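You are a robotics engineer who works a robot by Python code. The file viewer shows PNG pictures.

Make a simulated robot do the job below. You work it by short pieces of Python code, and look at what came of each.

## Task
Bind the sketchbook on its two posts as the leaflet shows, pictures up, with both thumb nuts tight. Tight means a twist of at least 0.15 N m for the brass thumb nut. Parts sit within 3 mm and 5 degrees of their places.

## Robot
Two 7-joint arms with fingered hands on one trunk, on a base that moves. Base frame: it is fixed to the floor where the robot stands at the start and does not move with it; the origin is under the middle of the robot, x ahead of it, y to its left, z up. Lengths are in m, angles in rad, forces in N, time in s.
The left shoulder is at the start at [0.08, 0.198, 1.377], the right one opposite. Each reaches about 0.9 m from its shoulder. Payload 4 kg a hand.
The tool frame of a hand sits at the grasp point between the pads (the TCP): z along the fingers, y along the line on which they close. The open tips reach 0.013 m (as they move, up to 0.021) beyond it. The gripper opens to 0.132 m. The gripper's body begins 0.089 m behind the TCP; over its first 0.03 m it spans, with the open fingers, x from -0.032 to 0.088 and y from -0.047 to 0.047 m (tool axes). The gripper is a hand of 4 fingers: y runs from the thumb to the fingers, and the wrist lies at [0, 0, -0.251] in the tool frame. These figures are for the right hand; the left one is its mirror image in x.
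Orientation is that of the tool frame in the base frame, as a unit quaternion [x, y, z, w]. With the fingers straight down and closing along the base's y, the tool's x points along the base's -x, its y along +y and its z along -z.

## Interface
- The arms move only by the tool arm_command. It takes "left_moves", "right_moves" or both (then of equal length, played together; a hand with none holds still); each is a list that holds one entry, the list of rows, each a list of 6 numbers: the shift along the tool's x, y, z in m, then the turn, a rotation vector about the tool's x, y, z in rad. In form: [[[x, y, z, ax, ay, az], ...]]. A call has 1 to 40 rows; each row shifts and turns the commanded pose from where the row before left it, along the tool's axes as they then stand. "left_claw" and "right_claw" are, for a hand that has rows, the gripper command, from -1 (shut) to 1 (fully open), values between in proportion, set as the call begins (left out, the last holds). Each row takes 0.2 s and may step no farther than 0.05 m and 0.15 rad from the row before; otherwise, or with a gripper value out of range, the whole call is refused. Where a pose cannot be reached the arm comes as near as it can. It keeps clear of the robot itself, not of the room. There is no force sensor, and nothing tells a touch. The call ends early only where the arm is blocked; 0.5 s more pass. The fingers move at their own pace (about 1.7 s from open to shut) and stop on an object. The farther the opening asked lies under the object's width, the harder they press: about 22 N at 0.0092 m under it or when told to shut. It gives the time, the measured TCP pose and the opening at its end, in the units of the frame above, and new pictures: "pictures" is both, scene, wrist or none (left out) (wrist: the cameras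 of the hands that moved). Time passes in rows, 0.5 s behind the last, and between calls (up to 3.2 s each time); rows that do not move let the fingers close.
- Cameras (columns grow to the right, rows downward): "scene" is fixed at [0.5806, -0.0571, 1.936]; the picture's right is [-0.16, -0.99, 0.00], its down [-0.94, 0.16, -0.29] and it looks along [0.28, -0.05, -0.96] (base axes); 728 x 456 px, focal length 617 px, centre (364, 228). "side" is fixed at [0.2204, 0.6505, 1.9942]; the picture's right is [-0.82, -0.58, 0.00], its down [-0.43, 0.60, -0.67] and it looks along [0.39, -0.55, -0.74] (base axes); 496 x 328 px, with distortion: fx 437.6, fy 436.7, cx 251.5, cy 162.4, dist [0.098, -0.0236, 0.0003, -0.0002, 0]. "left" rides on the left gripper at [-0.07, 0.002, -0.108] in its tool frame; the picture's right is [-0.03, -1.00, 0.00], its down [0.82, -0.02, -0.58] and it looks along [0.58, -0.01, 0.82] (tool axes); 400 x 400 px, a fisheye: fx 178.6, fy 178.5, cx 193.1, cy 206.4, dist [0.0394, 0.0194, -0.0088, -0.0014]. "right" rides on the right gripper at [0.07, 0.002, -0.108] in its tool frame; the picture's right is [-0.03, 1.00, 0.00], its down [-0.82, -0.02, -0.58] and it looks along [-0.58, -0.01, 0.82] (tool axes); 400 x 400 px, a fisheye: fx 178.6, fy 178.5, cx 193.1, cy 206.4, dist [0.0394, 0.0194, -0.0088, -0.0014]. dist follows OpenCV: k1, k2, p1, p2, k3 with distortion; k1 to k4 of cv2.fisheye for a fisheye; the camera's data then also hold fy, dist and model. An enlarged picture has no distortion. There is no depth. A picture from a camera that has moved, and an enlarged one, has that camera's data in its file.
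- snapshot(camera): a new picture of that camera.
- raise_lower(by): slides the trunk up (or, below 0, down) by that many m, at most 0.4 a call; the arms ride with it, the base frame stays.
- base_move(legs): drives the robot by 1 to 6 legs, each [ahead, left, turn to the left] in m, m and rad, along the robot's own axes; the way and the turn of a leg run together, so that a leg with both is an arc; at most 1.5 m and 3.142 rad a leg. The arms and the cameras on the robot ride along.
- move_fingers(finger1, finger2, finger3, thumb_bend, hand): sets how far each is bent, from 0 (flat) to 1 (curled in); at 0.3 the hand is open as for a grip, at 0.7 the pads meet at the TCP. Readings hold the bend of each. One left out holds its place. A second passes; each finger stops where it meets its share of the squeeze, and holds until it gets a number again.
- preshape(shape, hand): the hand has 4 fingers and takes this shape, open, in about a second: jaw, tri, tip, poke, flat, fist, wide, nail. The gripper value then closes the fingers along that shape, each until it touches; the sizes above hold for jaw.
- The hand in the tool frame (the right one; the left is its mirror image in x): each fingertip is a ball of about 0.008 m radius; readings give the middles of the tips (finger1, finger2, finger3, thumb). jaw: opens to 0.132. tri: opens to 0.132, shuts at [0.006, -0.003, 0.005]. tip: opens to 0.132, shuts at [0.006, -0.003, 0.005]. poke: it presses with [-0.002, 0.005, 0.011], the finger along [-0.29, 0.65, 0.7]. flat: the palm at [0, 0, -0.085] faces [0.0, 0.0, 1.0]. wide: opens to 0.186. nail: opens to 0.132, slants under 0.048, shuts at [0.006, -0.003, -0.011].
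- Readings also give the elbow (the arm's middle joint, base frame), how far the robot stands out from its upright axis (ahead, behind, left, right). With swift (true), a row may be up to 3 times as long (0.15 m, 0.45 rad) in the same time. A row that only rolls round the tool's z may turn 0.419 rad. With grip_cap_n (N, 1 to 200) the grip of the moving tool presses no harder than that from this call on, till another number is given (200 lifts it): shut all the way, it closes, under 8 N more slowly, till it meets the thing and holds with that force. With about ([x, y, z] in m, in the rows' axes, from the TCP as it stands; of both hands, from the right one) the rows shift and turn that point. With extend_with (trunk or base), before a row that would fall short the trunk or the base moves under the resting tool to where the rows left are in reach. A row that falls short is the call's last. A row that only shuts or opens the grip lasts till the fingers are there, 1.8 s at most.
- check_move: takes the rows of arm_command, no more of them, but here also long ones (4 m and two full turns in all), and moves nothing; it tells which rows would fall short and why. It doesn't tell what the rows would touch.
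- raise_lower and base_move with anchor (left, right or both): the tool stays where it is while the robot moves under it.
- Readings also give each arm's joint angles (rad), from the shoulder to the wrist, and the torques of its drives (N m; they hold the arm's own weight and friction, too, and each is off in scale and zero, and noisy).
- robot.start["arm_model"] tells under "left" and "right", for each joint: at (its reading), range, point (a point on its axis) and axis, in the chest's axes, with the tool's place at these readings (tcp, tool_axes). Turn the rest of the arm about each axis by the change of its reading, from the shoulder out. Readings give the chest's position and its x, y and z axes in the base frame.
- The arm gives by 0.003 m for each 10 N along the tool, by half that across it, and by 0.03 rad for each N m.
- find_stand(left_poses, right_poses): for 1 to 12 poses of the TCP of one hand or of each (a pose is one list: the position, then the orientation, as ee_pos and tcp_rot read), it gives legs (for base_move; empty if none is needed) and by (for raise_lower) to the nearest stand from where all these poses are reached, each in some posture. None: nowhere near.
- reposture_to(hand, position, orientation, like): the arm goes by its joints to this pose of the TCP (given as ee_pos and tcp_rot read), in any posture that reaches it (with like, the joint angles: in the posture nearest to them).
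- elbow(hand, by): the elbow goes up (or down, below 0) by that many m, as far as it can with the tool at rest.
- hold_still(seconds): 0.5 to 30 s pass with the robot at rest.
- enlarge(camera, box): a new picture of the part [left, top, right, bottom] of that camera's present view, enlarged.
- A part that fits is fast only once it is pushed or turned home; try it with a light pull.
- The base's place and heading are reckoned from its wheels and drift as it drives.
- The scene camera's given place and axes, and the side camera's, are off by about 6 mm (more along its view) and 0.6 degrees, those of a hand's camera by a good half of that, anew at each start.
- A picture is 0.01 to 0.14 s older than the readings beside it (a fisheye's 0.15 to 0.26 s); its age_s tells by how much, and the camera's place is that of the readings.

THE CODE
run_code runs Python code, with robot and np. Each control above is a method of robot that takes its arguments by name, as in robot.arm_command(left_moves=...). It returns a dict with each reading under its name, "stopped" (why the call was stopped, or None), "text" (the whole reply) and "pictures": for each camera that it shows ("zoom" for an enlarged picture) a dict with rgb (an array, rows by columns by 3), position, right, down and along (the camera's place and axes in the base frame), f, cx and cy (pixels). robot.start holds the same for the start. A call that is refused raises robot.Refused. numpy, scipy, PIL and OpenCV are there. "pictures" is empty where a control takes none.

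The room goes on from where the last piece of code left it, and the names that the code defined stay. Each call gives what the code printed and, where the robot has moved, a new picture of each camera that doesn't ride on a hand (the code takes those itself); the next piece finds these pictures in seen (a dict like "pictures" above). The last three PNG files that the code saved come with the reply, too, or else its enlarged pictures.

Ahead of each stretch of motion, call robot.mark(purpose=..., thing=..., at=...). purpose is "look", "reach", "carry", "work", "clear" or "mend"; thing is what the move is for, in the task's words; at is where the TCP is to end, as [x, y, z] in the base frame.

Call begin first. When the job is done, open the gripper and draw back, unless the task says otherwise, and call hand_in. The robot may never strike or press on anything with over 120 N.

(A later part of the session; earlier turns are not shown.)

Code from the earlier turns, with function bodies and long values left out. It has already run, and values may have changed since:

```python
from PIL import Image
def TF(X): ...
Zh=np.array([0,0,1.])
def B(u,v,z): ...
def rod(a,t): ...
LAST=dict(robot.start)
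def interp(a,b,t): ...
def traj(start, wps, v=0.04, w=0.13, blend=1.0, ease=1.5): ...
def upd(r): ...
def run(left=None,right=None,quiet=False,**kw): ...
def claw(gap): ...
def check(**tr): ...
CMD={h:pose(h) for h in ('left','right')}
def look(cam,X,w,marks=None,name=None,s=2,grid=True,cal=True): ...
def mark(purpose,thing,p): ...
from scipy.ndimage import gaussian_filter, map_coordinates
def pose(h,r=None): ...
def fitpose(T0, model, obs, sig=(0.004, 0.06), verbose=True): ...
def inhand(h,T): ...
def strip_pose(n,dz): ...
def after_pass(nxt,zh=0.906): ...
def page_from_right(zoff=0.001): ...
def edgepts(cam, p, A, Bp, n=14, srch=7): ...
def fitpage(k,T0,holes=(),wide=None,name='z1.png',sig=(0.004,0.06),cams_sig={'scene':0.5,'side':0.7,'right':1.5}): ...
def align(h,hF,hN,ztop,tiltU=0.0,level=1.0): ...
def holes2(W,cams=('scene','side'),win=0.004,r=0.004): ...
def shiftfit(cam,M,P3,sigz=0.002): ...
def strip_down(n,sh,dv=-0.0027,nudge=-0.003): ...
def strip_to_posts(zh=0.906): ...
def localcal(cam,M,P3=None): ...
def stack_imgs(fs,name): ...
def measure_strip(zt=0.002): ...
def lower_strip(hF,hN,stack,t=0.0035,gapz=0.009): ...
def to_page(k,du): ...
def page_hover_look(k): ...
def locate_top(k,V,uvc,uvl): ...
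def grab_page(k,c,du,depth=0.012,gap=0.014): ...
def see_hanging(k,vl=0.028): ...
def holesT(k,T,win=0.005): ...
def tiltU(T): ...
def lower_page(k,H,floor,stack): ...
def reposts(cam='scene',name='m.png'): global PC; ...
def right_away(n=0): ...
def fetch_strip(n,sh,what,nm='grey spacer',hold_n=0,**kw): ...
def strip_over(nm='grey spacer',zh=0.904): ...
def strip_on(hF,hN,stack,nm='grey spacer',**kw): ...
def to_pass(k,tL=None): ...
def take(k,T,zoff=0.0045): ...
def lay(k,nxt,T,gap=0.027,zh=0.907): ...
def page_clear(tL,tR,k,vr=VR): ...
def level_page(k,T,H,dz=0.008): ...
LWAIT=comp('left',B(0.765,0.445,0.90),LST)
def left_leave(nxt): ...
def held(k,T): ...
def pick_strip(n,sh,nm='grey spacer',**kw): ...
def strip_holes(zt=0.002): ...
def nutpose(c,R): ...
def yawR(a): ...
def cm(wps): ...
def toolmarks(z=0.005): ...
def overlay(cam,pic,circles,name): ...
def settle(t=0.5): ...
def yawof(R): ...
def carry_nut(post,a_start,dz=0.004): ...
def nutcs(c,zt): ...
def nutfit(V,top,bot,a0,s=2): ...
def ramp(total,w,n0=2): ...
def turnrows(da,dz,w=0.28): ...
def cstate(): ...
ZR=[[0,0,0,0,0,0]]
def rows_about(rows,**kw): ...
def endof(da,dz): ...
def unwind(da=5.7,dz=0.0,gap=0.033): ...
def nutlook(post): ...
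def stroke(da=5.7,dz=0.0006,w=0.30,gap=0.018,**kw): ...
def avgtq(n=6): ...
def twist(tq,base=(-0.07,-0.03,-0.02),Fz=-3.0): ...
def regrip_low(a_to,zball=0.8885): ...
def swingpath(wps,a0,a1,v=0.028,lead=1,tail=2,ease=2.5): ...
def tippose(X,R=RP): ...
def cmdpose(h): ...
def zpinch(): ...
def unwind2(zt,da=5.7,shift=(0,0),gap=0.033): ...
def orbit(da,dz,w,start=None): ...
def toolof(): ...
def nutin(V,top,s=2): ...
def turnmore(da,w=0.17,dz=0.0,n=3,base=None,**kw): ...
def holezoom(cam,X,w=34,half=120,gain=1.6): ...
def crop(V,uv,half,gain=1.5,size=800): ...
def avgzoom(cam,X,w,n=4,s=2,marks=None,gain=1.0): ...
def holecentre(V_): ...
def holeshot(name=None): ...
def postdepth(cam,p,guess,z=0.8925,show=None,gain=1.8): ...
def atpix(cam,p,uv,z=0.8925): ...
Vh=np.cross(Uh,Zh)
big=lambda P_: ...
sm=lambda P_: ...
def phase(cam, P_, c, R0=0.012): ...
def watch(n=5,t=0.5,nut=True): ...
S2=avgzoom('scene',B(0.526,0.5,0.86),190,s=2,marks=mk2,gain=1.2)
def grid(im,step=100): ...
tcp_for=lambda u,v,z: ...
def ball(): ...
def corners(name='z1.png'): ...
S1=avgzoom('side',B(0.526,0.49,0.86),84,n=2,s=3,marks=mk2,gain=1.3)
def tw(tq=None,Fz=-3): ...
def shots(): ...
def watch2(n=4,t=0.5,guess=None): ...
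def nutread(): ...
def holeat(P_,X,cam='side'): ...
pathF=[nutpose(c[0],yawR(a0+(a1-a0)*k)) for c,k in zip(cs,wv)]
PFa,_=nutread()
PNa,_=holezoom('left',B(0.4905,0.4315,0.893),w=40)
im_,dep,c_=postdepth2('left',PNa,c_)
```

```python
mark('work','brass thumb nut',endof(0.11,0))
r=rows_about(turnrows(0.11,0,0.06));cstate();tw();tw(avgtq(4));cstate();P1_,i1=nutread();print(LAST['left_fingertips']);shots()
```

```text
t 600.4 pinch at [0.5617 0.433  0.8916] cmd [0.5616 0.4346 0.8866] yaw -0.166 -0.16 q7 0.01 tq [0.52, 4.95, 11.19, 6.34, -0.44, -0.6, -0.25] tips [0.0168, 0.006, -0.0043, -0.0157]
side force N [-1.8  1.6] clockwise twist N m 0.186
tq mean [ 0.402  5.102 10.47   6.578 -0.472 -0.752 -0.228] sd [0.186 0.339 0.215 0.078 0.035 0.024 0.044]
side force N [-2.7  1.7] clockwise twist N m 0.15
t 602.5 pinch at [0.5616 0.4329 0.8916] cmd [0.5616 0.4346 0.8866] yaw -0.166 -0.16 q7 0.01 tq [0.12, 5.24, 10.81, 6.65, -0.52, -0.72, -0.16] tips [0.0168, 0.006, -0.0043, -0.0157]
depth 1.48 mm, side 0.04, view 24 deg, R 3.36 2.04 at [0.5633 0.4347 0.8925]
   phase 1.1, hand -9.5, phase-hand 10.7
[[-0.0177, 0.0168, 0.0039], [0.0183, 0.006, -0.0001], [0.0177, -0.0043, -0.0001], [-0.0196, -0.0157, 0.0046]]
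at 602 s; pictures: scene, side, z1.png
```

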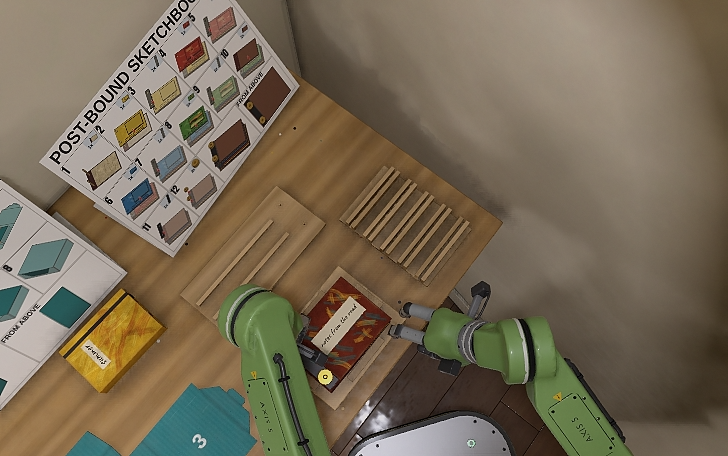

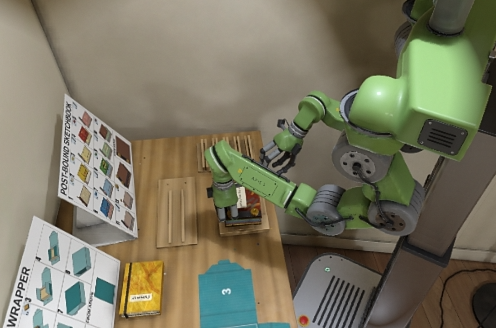

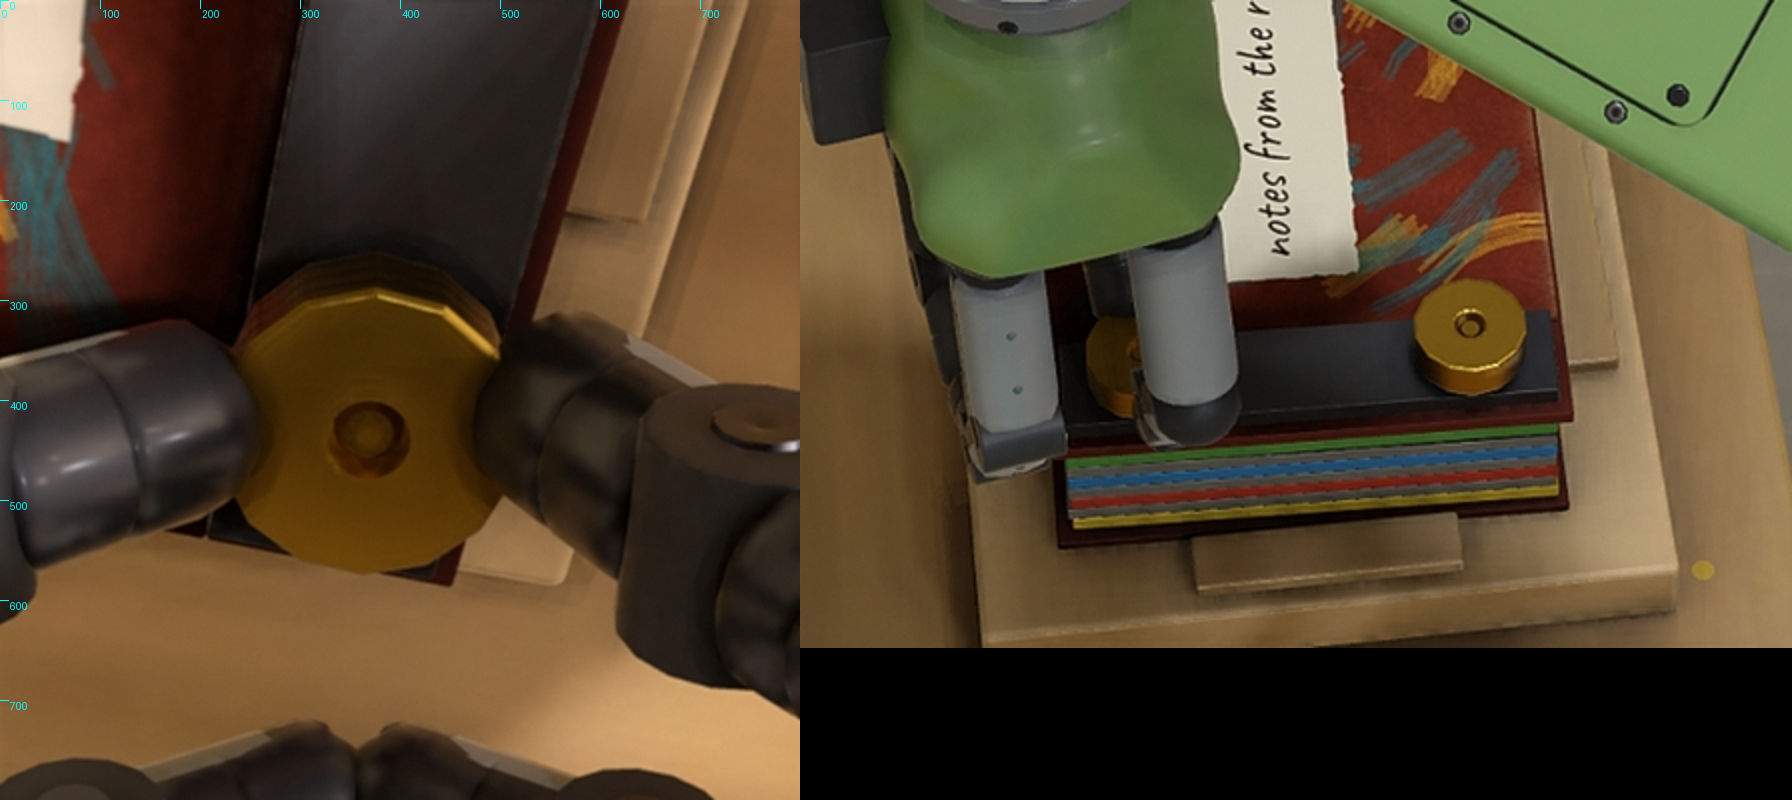

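```python
mark('work','brass thumb nut',endof(0.22,0))
r=rows_about(turnrows(0.22,0,0.07));cstate();tw();tw(avgtq(4));cstate();P1_,i1=nutread();print(LAST['left_fingertips']);shots()
```

```text
t 604.1 pinch at [0.5603 0.4348 0.8907] cmd [0.5616 0.4346 0.8866] yaw 0.056 0.06 q7 -0.188 tq [0.27, 5.21, 10.67, 5.92, -0.38, -0.72, -0.28] tips [0.0168, 0.006, -0.0043, -0.016]
side force N [-2.7  1.4] clockwise twist N m 0.211
tq mean [ 0.312  5.35  10.682  6.598 -0.378 -0.683 -0.345] sd [0.208 0.22  0.1   0.23  0.062 0.023 0.021]
side force N [-2.2  1.5] clockwise twist N m 0.28
t 606.2 pinch at [0.5603 0.4348 0.8907] cmd [0.5616 0.4346 0.8866] yaw 0.056 0.06 q7 -0.188 tq [0.52, 5.47, 10.69, 6.61, -0.47, -0.7, -0.33] tips [0.0168, 0.006, -0.0043, -0.016]
depth 1.45 mm, side 0.01, view 24 deg, R 3.36 2.04 at [0.5631 0.4348 0.8925]
   phase 11.5, hand 3.2, phase-hand 8.3
[[-0.0177, 0.0168, 0.0039], [0.0183, 0.006, -0.0001], [0.0177, -0.0043, -0.0001], [-0.0189, -0.016, 0.0048]]
at 606 s; pictures: scene, side, z1.png
```

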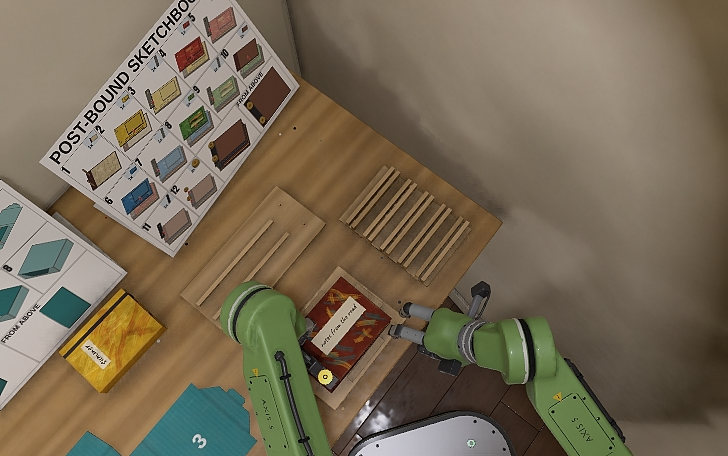

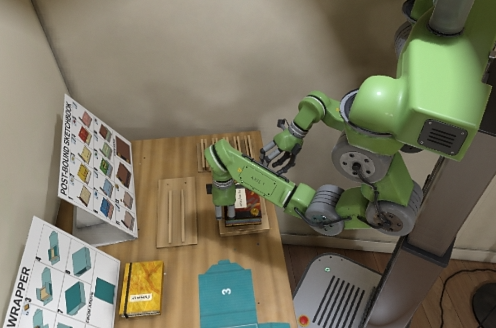

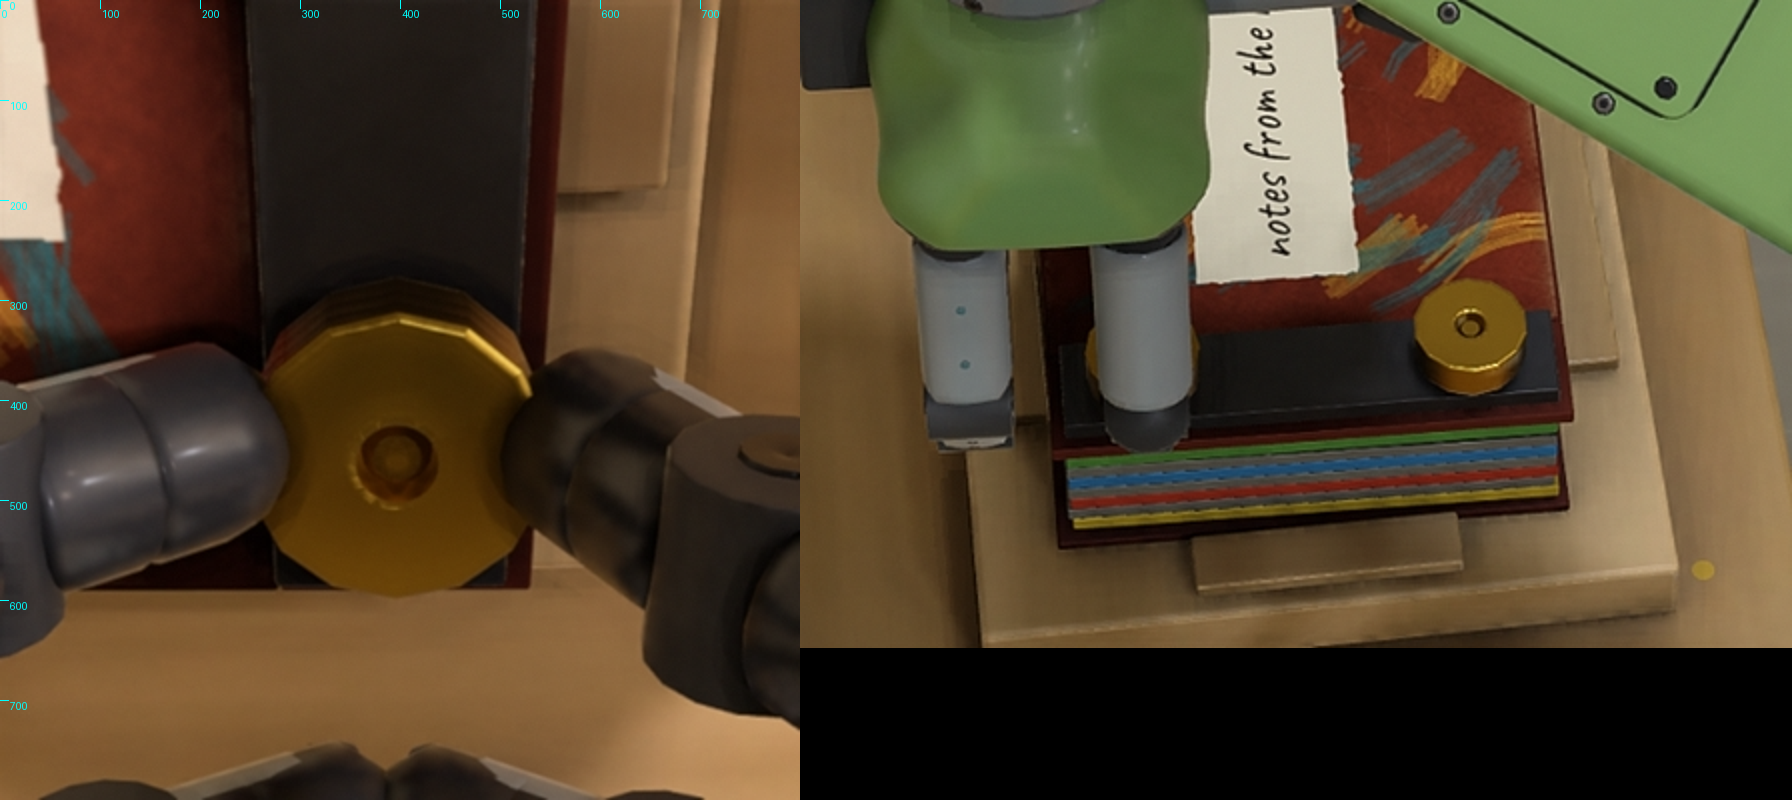

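```python
PN2=avgzoom('right',B(0.466,0.578,0.858),44,s=3,gain=1.8);PF2=avgzoom('right',B(0.578,0.578,0.858),40,s=3,gain=1.8)
grid(PN2['im']).save('z1.png');grid(PF2['im']).save('z2.png');print(TF(PN2['position']))
print(TF(LWAIT[0]),TF(LWAIT[1][:,2]))
```

```text
[0.3812 0.6594 1.015 ]
[0.7639 0.447  0.8997] [-0.0012 -0.0012 -1.    ]
at 606 s; pictures: z1.png, z2.png
```

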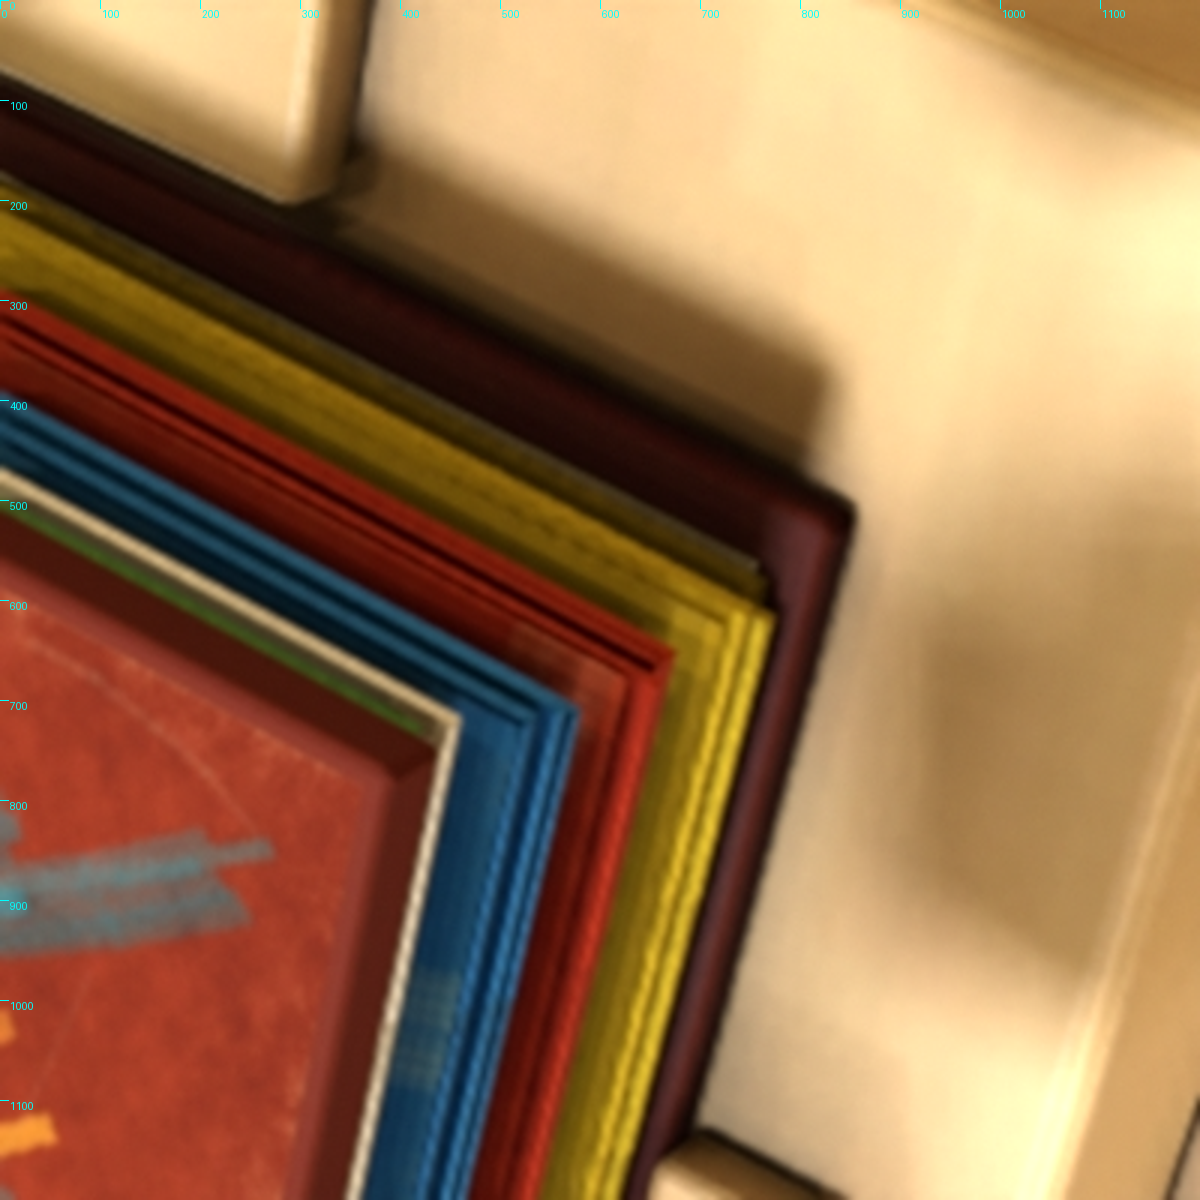

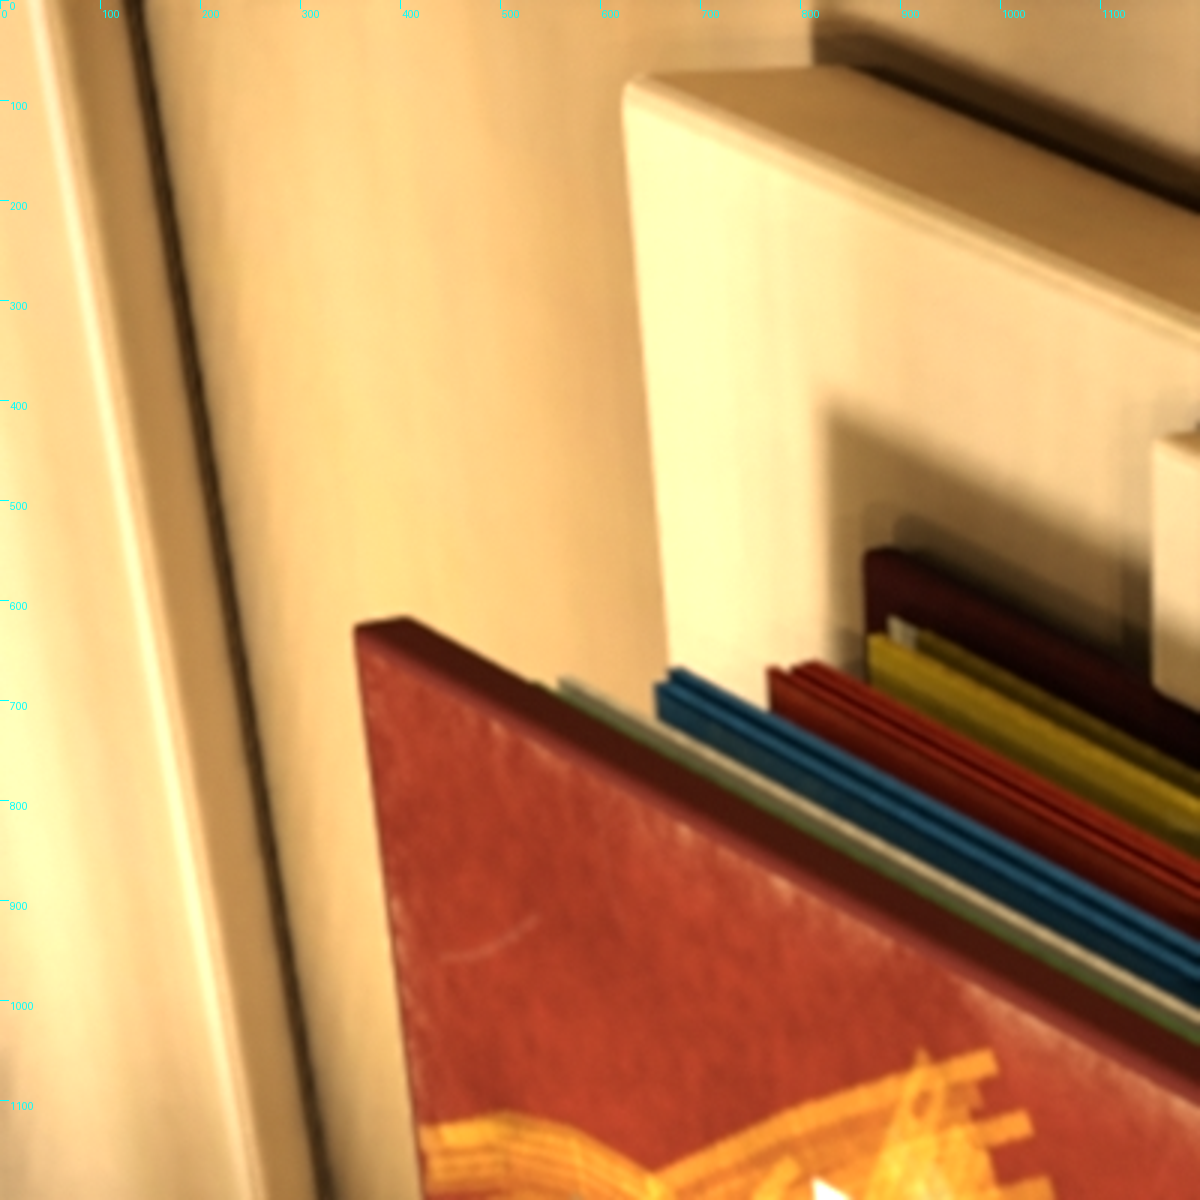

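```python
cor={'back':((866,555),(822,538),0.8401),'yellow':((869,636),(745,612),0.8438),'red':((768,669),(645,675),0.8518),'blue':((670,670),(563,706),0.8582),'green':((559,679),(458,716),0.8652),'cover':((356,628),(393,783),0.876)}
out={}
for k,(a_,b_,z) in cor.items():
    f1=TF(atpix('right',PF2,np.array(a_)/3-0.5,z));n1=TF(atpix('right',PN2,np.array(b_)/3-0.5,z));d=f1-n1;out[k]=((f1+n1)/2,np.degrees(np.arctan2(d[1],d[0])))
    print(k,'width',np.hypot(d[0],d[1]).round(4),'fore middle vs back cover mm',((out[k][0]-out['back'][0])[:2]*1000).round(1),'yaw',round(out[k][1],2),round(out[k][1]-out['back'][1],2))
```

```text
back width 0.1144 fore middle vs back cover mm [0. 0.] yaw 1.83 0.0
yellow width 0.1092 fore middle vs back cover mm [-1.5 -2.9] yaw 1.97 0.14
red width 0.1087 fore middle vs back cover mm [-1.6 -3.6] yaw 1.95 0.12
blue width 0.1091 fore middle vs back cover mm [-1.1 -3.1] yaw 2.0 0.17
green width 0.1089 fore middle vs back cover mm [-0.2 -2.3] yaw 1.41 -0.42
cover width 0.115 fore middle vs back cover mm [-1.   0.6] yaw 1.85 0.02
at 606 s; pictures: none, as the robot has not moved
```

```python
p,R=CMD['left'];up1=traj(CMD['left'],[(p+0.03*Zh,R)],v=0.012,ease=1.5)
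wl=traj(up1[-1],[(p+0.085*Zh-0.02*Vh,R),(B(0.55,0.33,1.01),R)],v=0.03,ease=2)
pr,Rr=CMD['right'];wr=traj(CMD['right'],[(B(0.37,0.60,0.99),Rr)],v=0.018,ease=2)
ck=check(left=up1+wl,right=[CMD['right']]*len(up1)+wr);print(ck);assert 'every row is in reach' in ck and 'short' not in ck
mark('clear','brass thumb nut',wl[-1][0])
r=run(left=[CMD['left']]*2+up1,left_claw=claw(0.036),quiet=True)
PFb,_=holezoom('left',B(0.563,0.4345,0.893),w=34)
r=run(left=wl,right=wr,left_claw=1,right_claw=1);settle()
im_,dep,c_=postdepth2('left',PFb,B(0.563,0.4345,0.893));im_,dep,c_=postdepth2('left',PFb,c_);print('F after release',phase('left',PFb,c_))
S1=avgzoom('side',B(0.526,0.49,0.86),84,n=3,s=3,gain=1.3);S1['im'].save('z1.png')
S2=avgzoom('scene',B(0.526,0.5,0.86),190,n=3,s=2,gain=1.2);S2['im'].save('z2.png')
```

```text
left hand would fall short: row 9, 10, 11, 12 (row 9: the arm would meet the robot's body; short by 0.024 m and 0.0 rad; no clear posture reaches the last pose from here; it does with the base 0.0 m ahead and 0.1 to the left; it does with the tool turned by [0.262, -0.035, 0.0] rad about the base axes; with extend_with the robot looks for a place from which the rows are in reach)
left 
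Traceback (most recent call last):
  File "code240", line 5, in <module>
    ck=check(left=up1+wl,right=[CMD['right']]*len(up1)+wr);print(ck);assert 'every row is in reach' in ck and 'short' not in ck
                                                                            ^^^^^^^^^^^^^^^^^^^^^^^^^^^^^^^^^^^^^^^^^^^^^^^^^^^
AssertionError
at 606 s; pictures: scene, side
```

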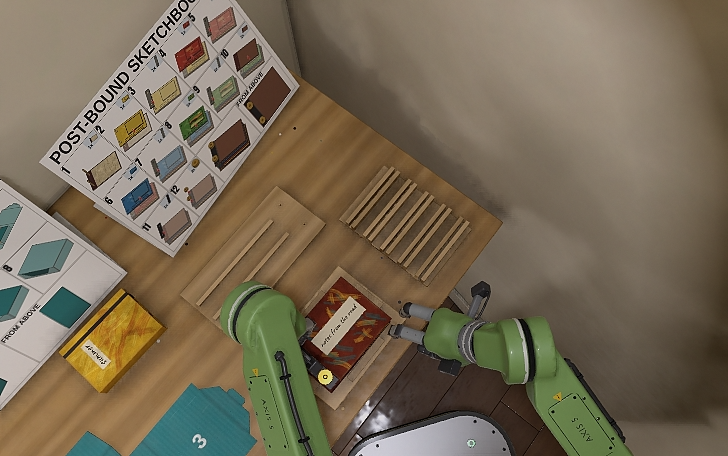

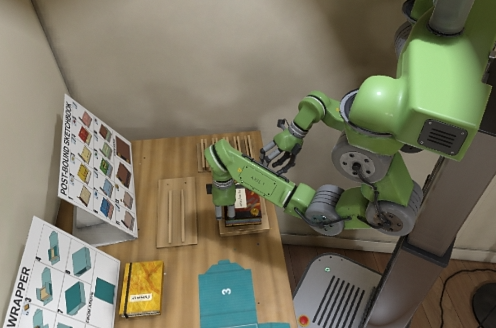

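```python
p,R=CMD['left'];good=None
for tgt,tilt in [((0.57,0.31,0.975),0.3),((0.60,0.32,0.97),0.3),((0.60,0.32,0.96),0.0),((0.58,0.30,0.95),0.0),((0.62,0.36,0.97),0.2)]:
    R2=rod(Vh,tilt)@R
    wl=traj(up1[-1],[(p+0.06*Zh-0.02*Vh,interp((p,R),(p,R2),0.35)[1]),(B(*tgt),R2)],v=0.028,ease=2)
    ck=check(left=up1+wl,right=[CMD['right']]*len(up1)+wr);print(tgt,tilt,TF(R2[:,2]).round(2),ck[:200])
    if 'short' not in ck: good=wl;break
print(check(right=wr))
```

```text
(0.57, 0.31, 0.975) 0.3 [ 0.3   0.   -0.96] every row is in reach
left 
every row is in reach
right
at 606 s; pictures: scene, side
```

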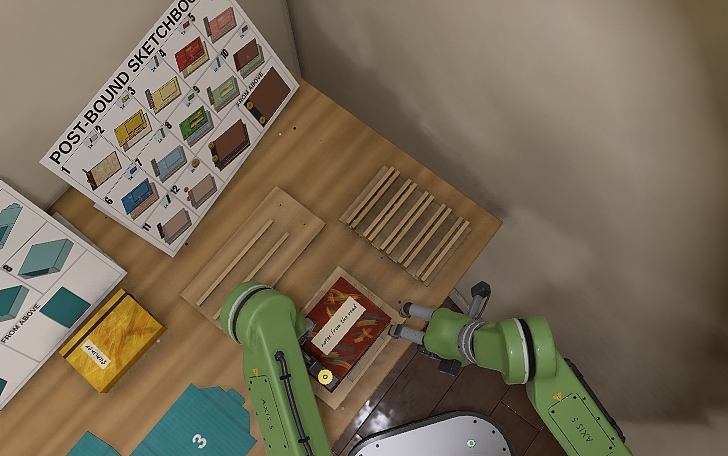

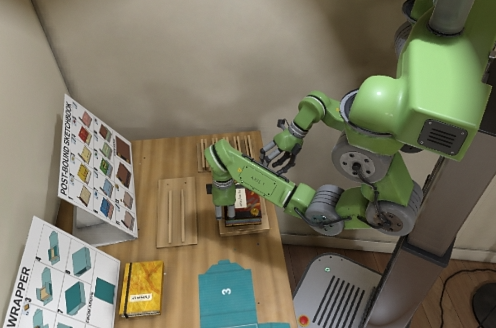

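```python
wl=good;mark('clear','brass thumb nut',wl[-1][0])
r=run(left=[CMD['left']]*2+up1,left_claw=claw(0.036),quiet=True);assert not r['stopped']
PFb,_=holezoom('left',B(0.563,0.4345,0.893),w=34)
r=run(left=wl,right=wr,left_claw=1,right_claw=1);settle(1.0)
S1=avgzoom('side',B(0.526,0.49,0.86),84,n=3,s=3,gain=1.3);S1['im'].save('z1.png')
S2=avgzoom('scene',B(0.526,0.5,0.86),190,n=3,s=2,gain=1.2);S2['im'].save('z2.png')
im_,dep,c_=postdepth2('left',PFb,B(0.563,0.4345,0.893));im_,dep,c_=postdepth2('left',PFb,c_);print('F after release',phase('left',PFb,c_))
```

```text
STOPPED clock: 610.6
left_ee_pos: [0.6873, 0.0955, 0.9633]
left_tcp_rot: [0.942, 0.325, 0.075, -0.029]
left_finger_gap: 0.1311
left_shape: jaw
left_bend: [0.3, 0.3, 0.3, 0.31]
left_fingertips: [[-0.0173, 0.0746, 0.0054], [0.0179, 0.0737, 0.0049], [0.0181, -0.0741, 0.0051], [-0.0191, -0.0743, 0.0049]]
left_joint angles: [0.093, -0.85, 1.396, 1.45, 0.798, -2.356, -0.251]
left_joint torques: [0.49, 3.37, 10.21, 6.7, -0.07, 0.02, 0.16]
left_elbow: [0.3688, 0.011, 1.1216]
right_ee_pos: [0.6875, -0.1814, 0.9605]
right_tcp_rot: [0.922, -0.274, 0.079, -0.263]
right_finger_gap: 0.1307
right_shape: jaw
right_bend: [0.3, 0.3, 0.3, 0.31]
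right_fingertips: [[0.0177, 0.0744, 0.0051], [-0.0171, 0.0745, 0.0041], [-0.0173, -0.074, 0.0055], [0.0176, -0.074, 0.0057]]
right_joint angles: [-0.312, -0.798, 0.852, 1.981, 2.829, 1.885, -1.112]
right_joint torques: [0.81, 0.42, 8.4, 8.14, 0.14, -0.17, -0.1]
right_elbow: [0.3482, -0.4065, 1.0732]
left joints allow a turn about the tool's z of: [3.142, -3.316]
right joints allow a turn about the tool's z of: [4.189, -1.92]
trunk travel left (down, up): [-0.763, 0.077]
robot x, y, heading: [0.3162, -0.186, 0.103]
stands out: [0.467, 0.275, 0.332, 0.304]
chest position: [0.3177, -0.1898, 1.3528]
chest axes: [[0.9947, 0.1024, -0.002], [-0.1024, 0.9947, -0.0001], [0.0019, 0.0003, 1.0]]
stopped in row 6 (left hand): the arm was blocked (arm near the robot's body); the commanded pose is now the measured one
left at [0.577  0.3855 0.9633] off mm [  7.   75.5 -11.7] rot [-0.0126 -0.1385  0.002 ] gap 0.1311 q [ 0.09 -0.85  1.4   1.45  0.8  -2.36 -0.25] elb [0.28 0.24 1.12]
right at [0.3931 0.5925 0.9605] off mm [ 23.1  -7.5 -29.5] rot [-0.0023 -0.0007 -0.004 ] gap 0.1307 q [-0.31 -0.8   0.85  1.98  2.83  1.88 -1.11] elb [-0.01  0.54  1.07]
t 610.6 chest [0.3177, -0.1898, 1.3528] stopped stopped in row 6 (left hand): the arm was blocked (arm near the robot's body); the commanded pose is now the measured one
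depth 1.57 mm, side 0.05, view 20 deg, R 3.36 2.04 at [0.5639 0.4347 0.8925]
depth 1.57 mm, side 0.05, view 20 deg, R 3.36 2.04 at [0.5639 0.4347 0.8925]
F after release (np.float64(9.988154218859192), np.float64(12.743678529841079), np.float64(0.7512143138210987))
at 612 s; pictures: scene, side, z1.png, z2.png
```

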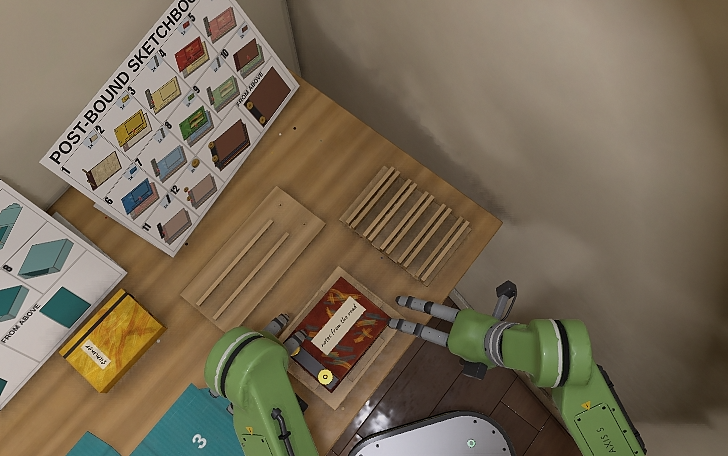

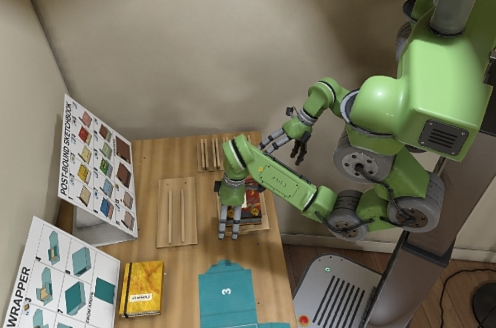

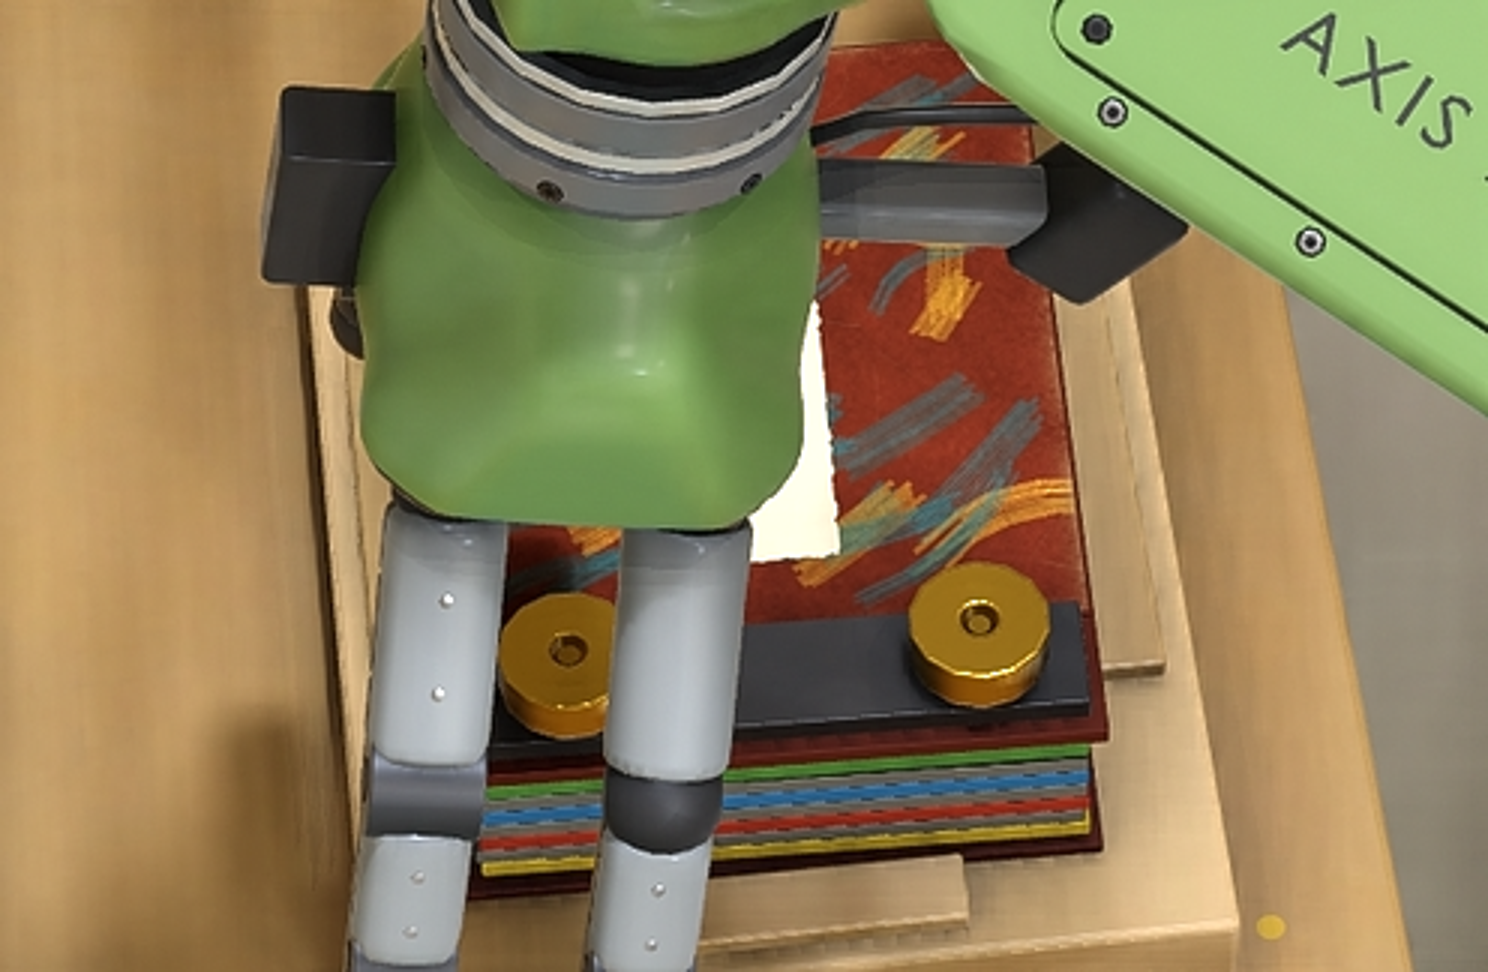

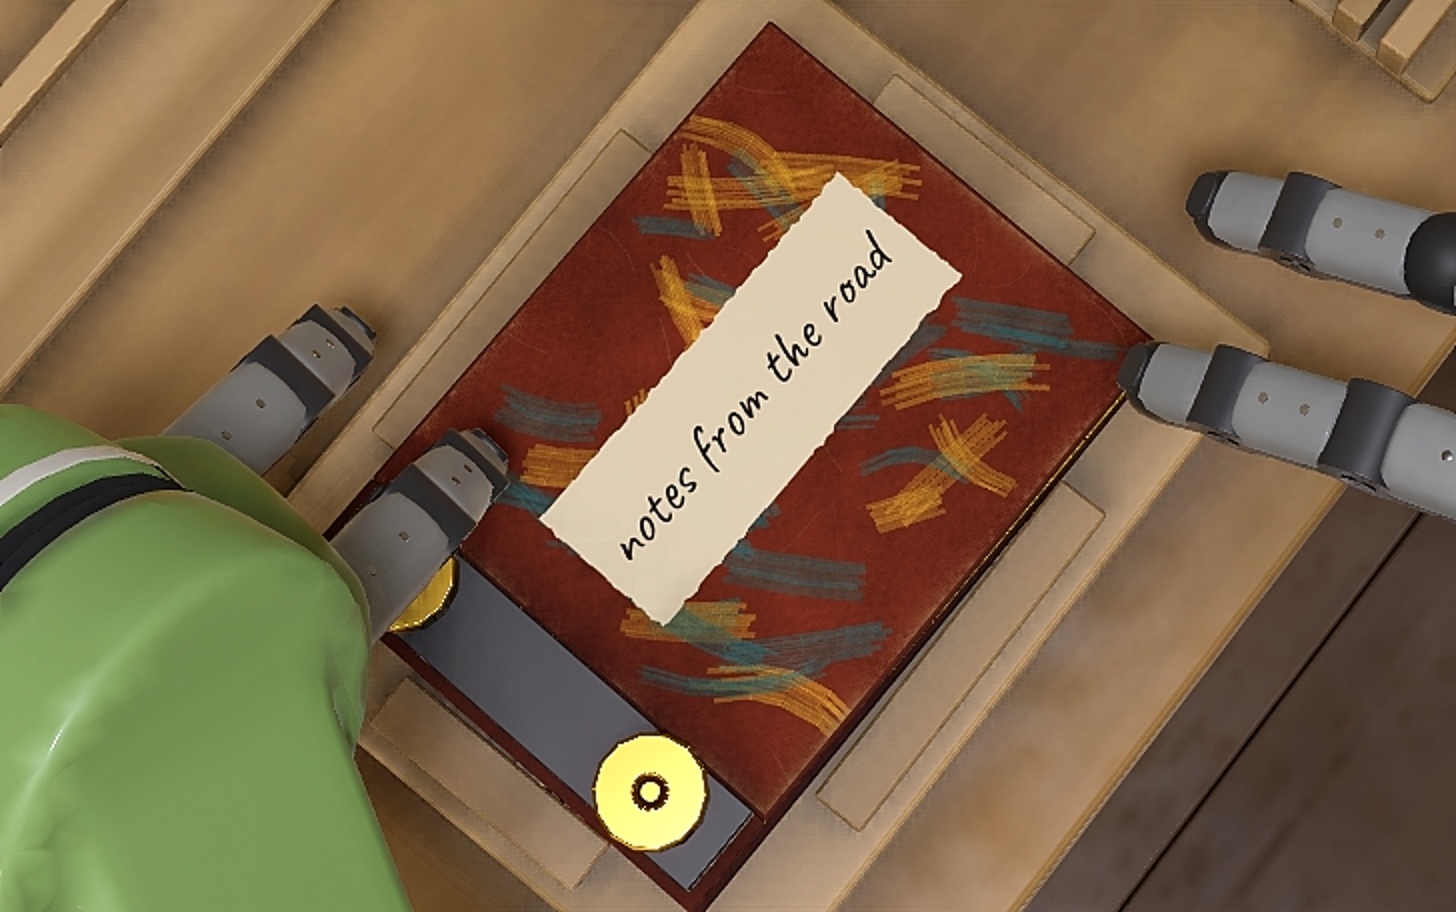

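```python
p,R=pose('left');mark('clear','sketchbook',p+0.06*Zh)
r=upd(robot.raise_lower(by=0.06));print(r['stopped']);settle(1.0)
for h in('left','right'):
    p,R=pose(h);print(h,TF(p).round(3),[TF(p+R@np.array(x)).round(3).tolist() for x in LAST[h+'_fingertips']])
sid=[]
for i in range(3):
    settle(1.0);sid.append(look('side',B(0.526,0.49,0.86),84,None,s=1)['rgb'].astype(float))
print('largest change between still pictures',np.percentile(np.abs(gaussian_filter(sid[0]-sid[-1],(1,1,0))),99.9).round(1))
S1=avgzoom('side',B(0.526,0.49,0.86),84,n=3,s=3,gain=1.3);S1['im'].save('z1.png')
L1=avgzoom('left',B(0.526,0.47,0.876),130,n=2,s=3,gain=1.2);L1['im'].save('z2.png')
Lf=robot.enlarge(camera='scene',box=[30,0,330,265])['pictures']['zoom'];Image.fromarray(Lf['rgb']).resize((Lf['rgb'].shape[1]*2,Lf['rgb'].shape[0]*2),Image.BICUBIC).save('z3.png')
```

```text
None
left [0.576 0.384 1.024] [[0.555, 0.458, 1.015], [0.59, 0.459, 1.022], [0.6, 0.312, 1.022], [0.563, 0.309, 1.016]]
right [0.391 0.589 1.021] [[0.338, 0.622, 0.977], [0.328, 0.589, 0.978], [0.45, 0.555, 1.056], [0.459, 0.589, 1.055]]
largest change between still pictures 4.0
at 617 s; pictures: scene, side, z1.png, z2.png, z3.png
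```

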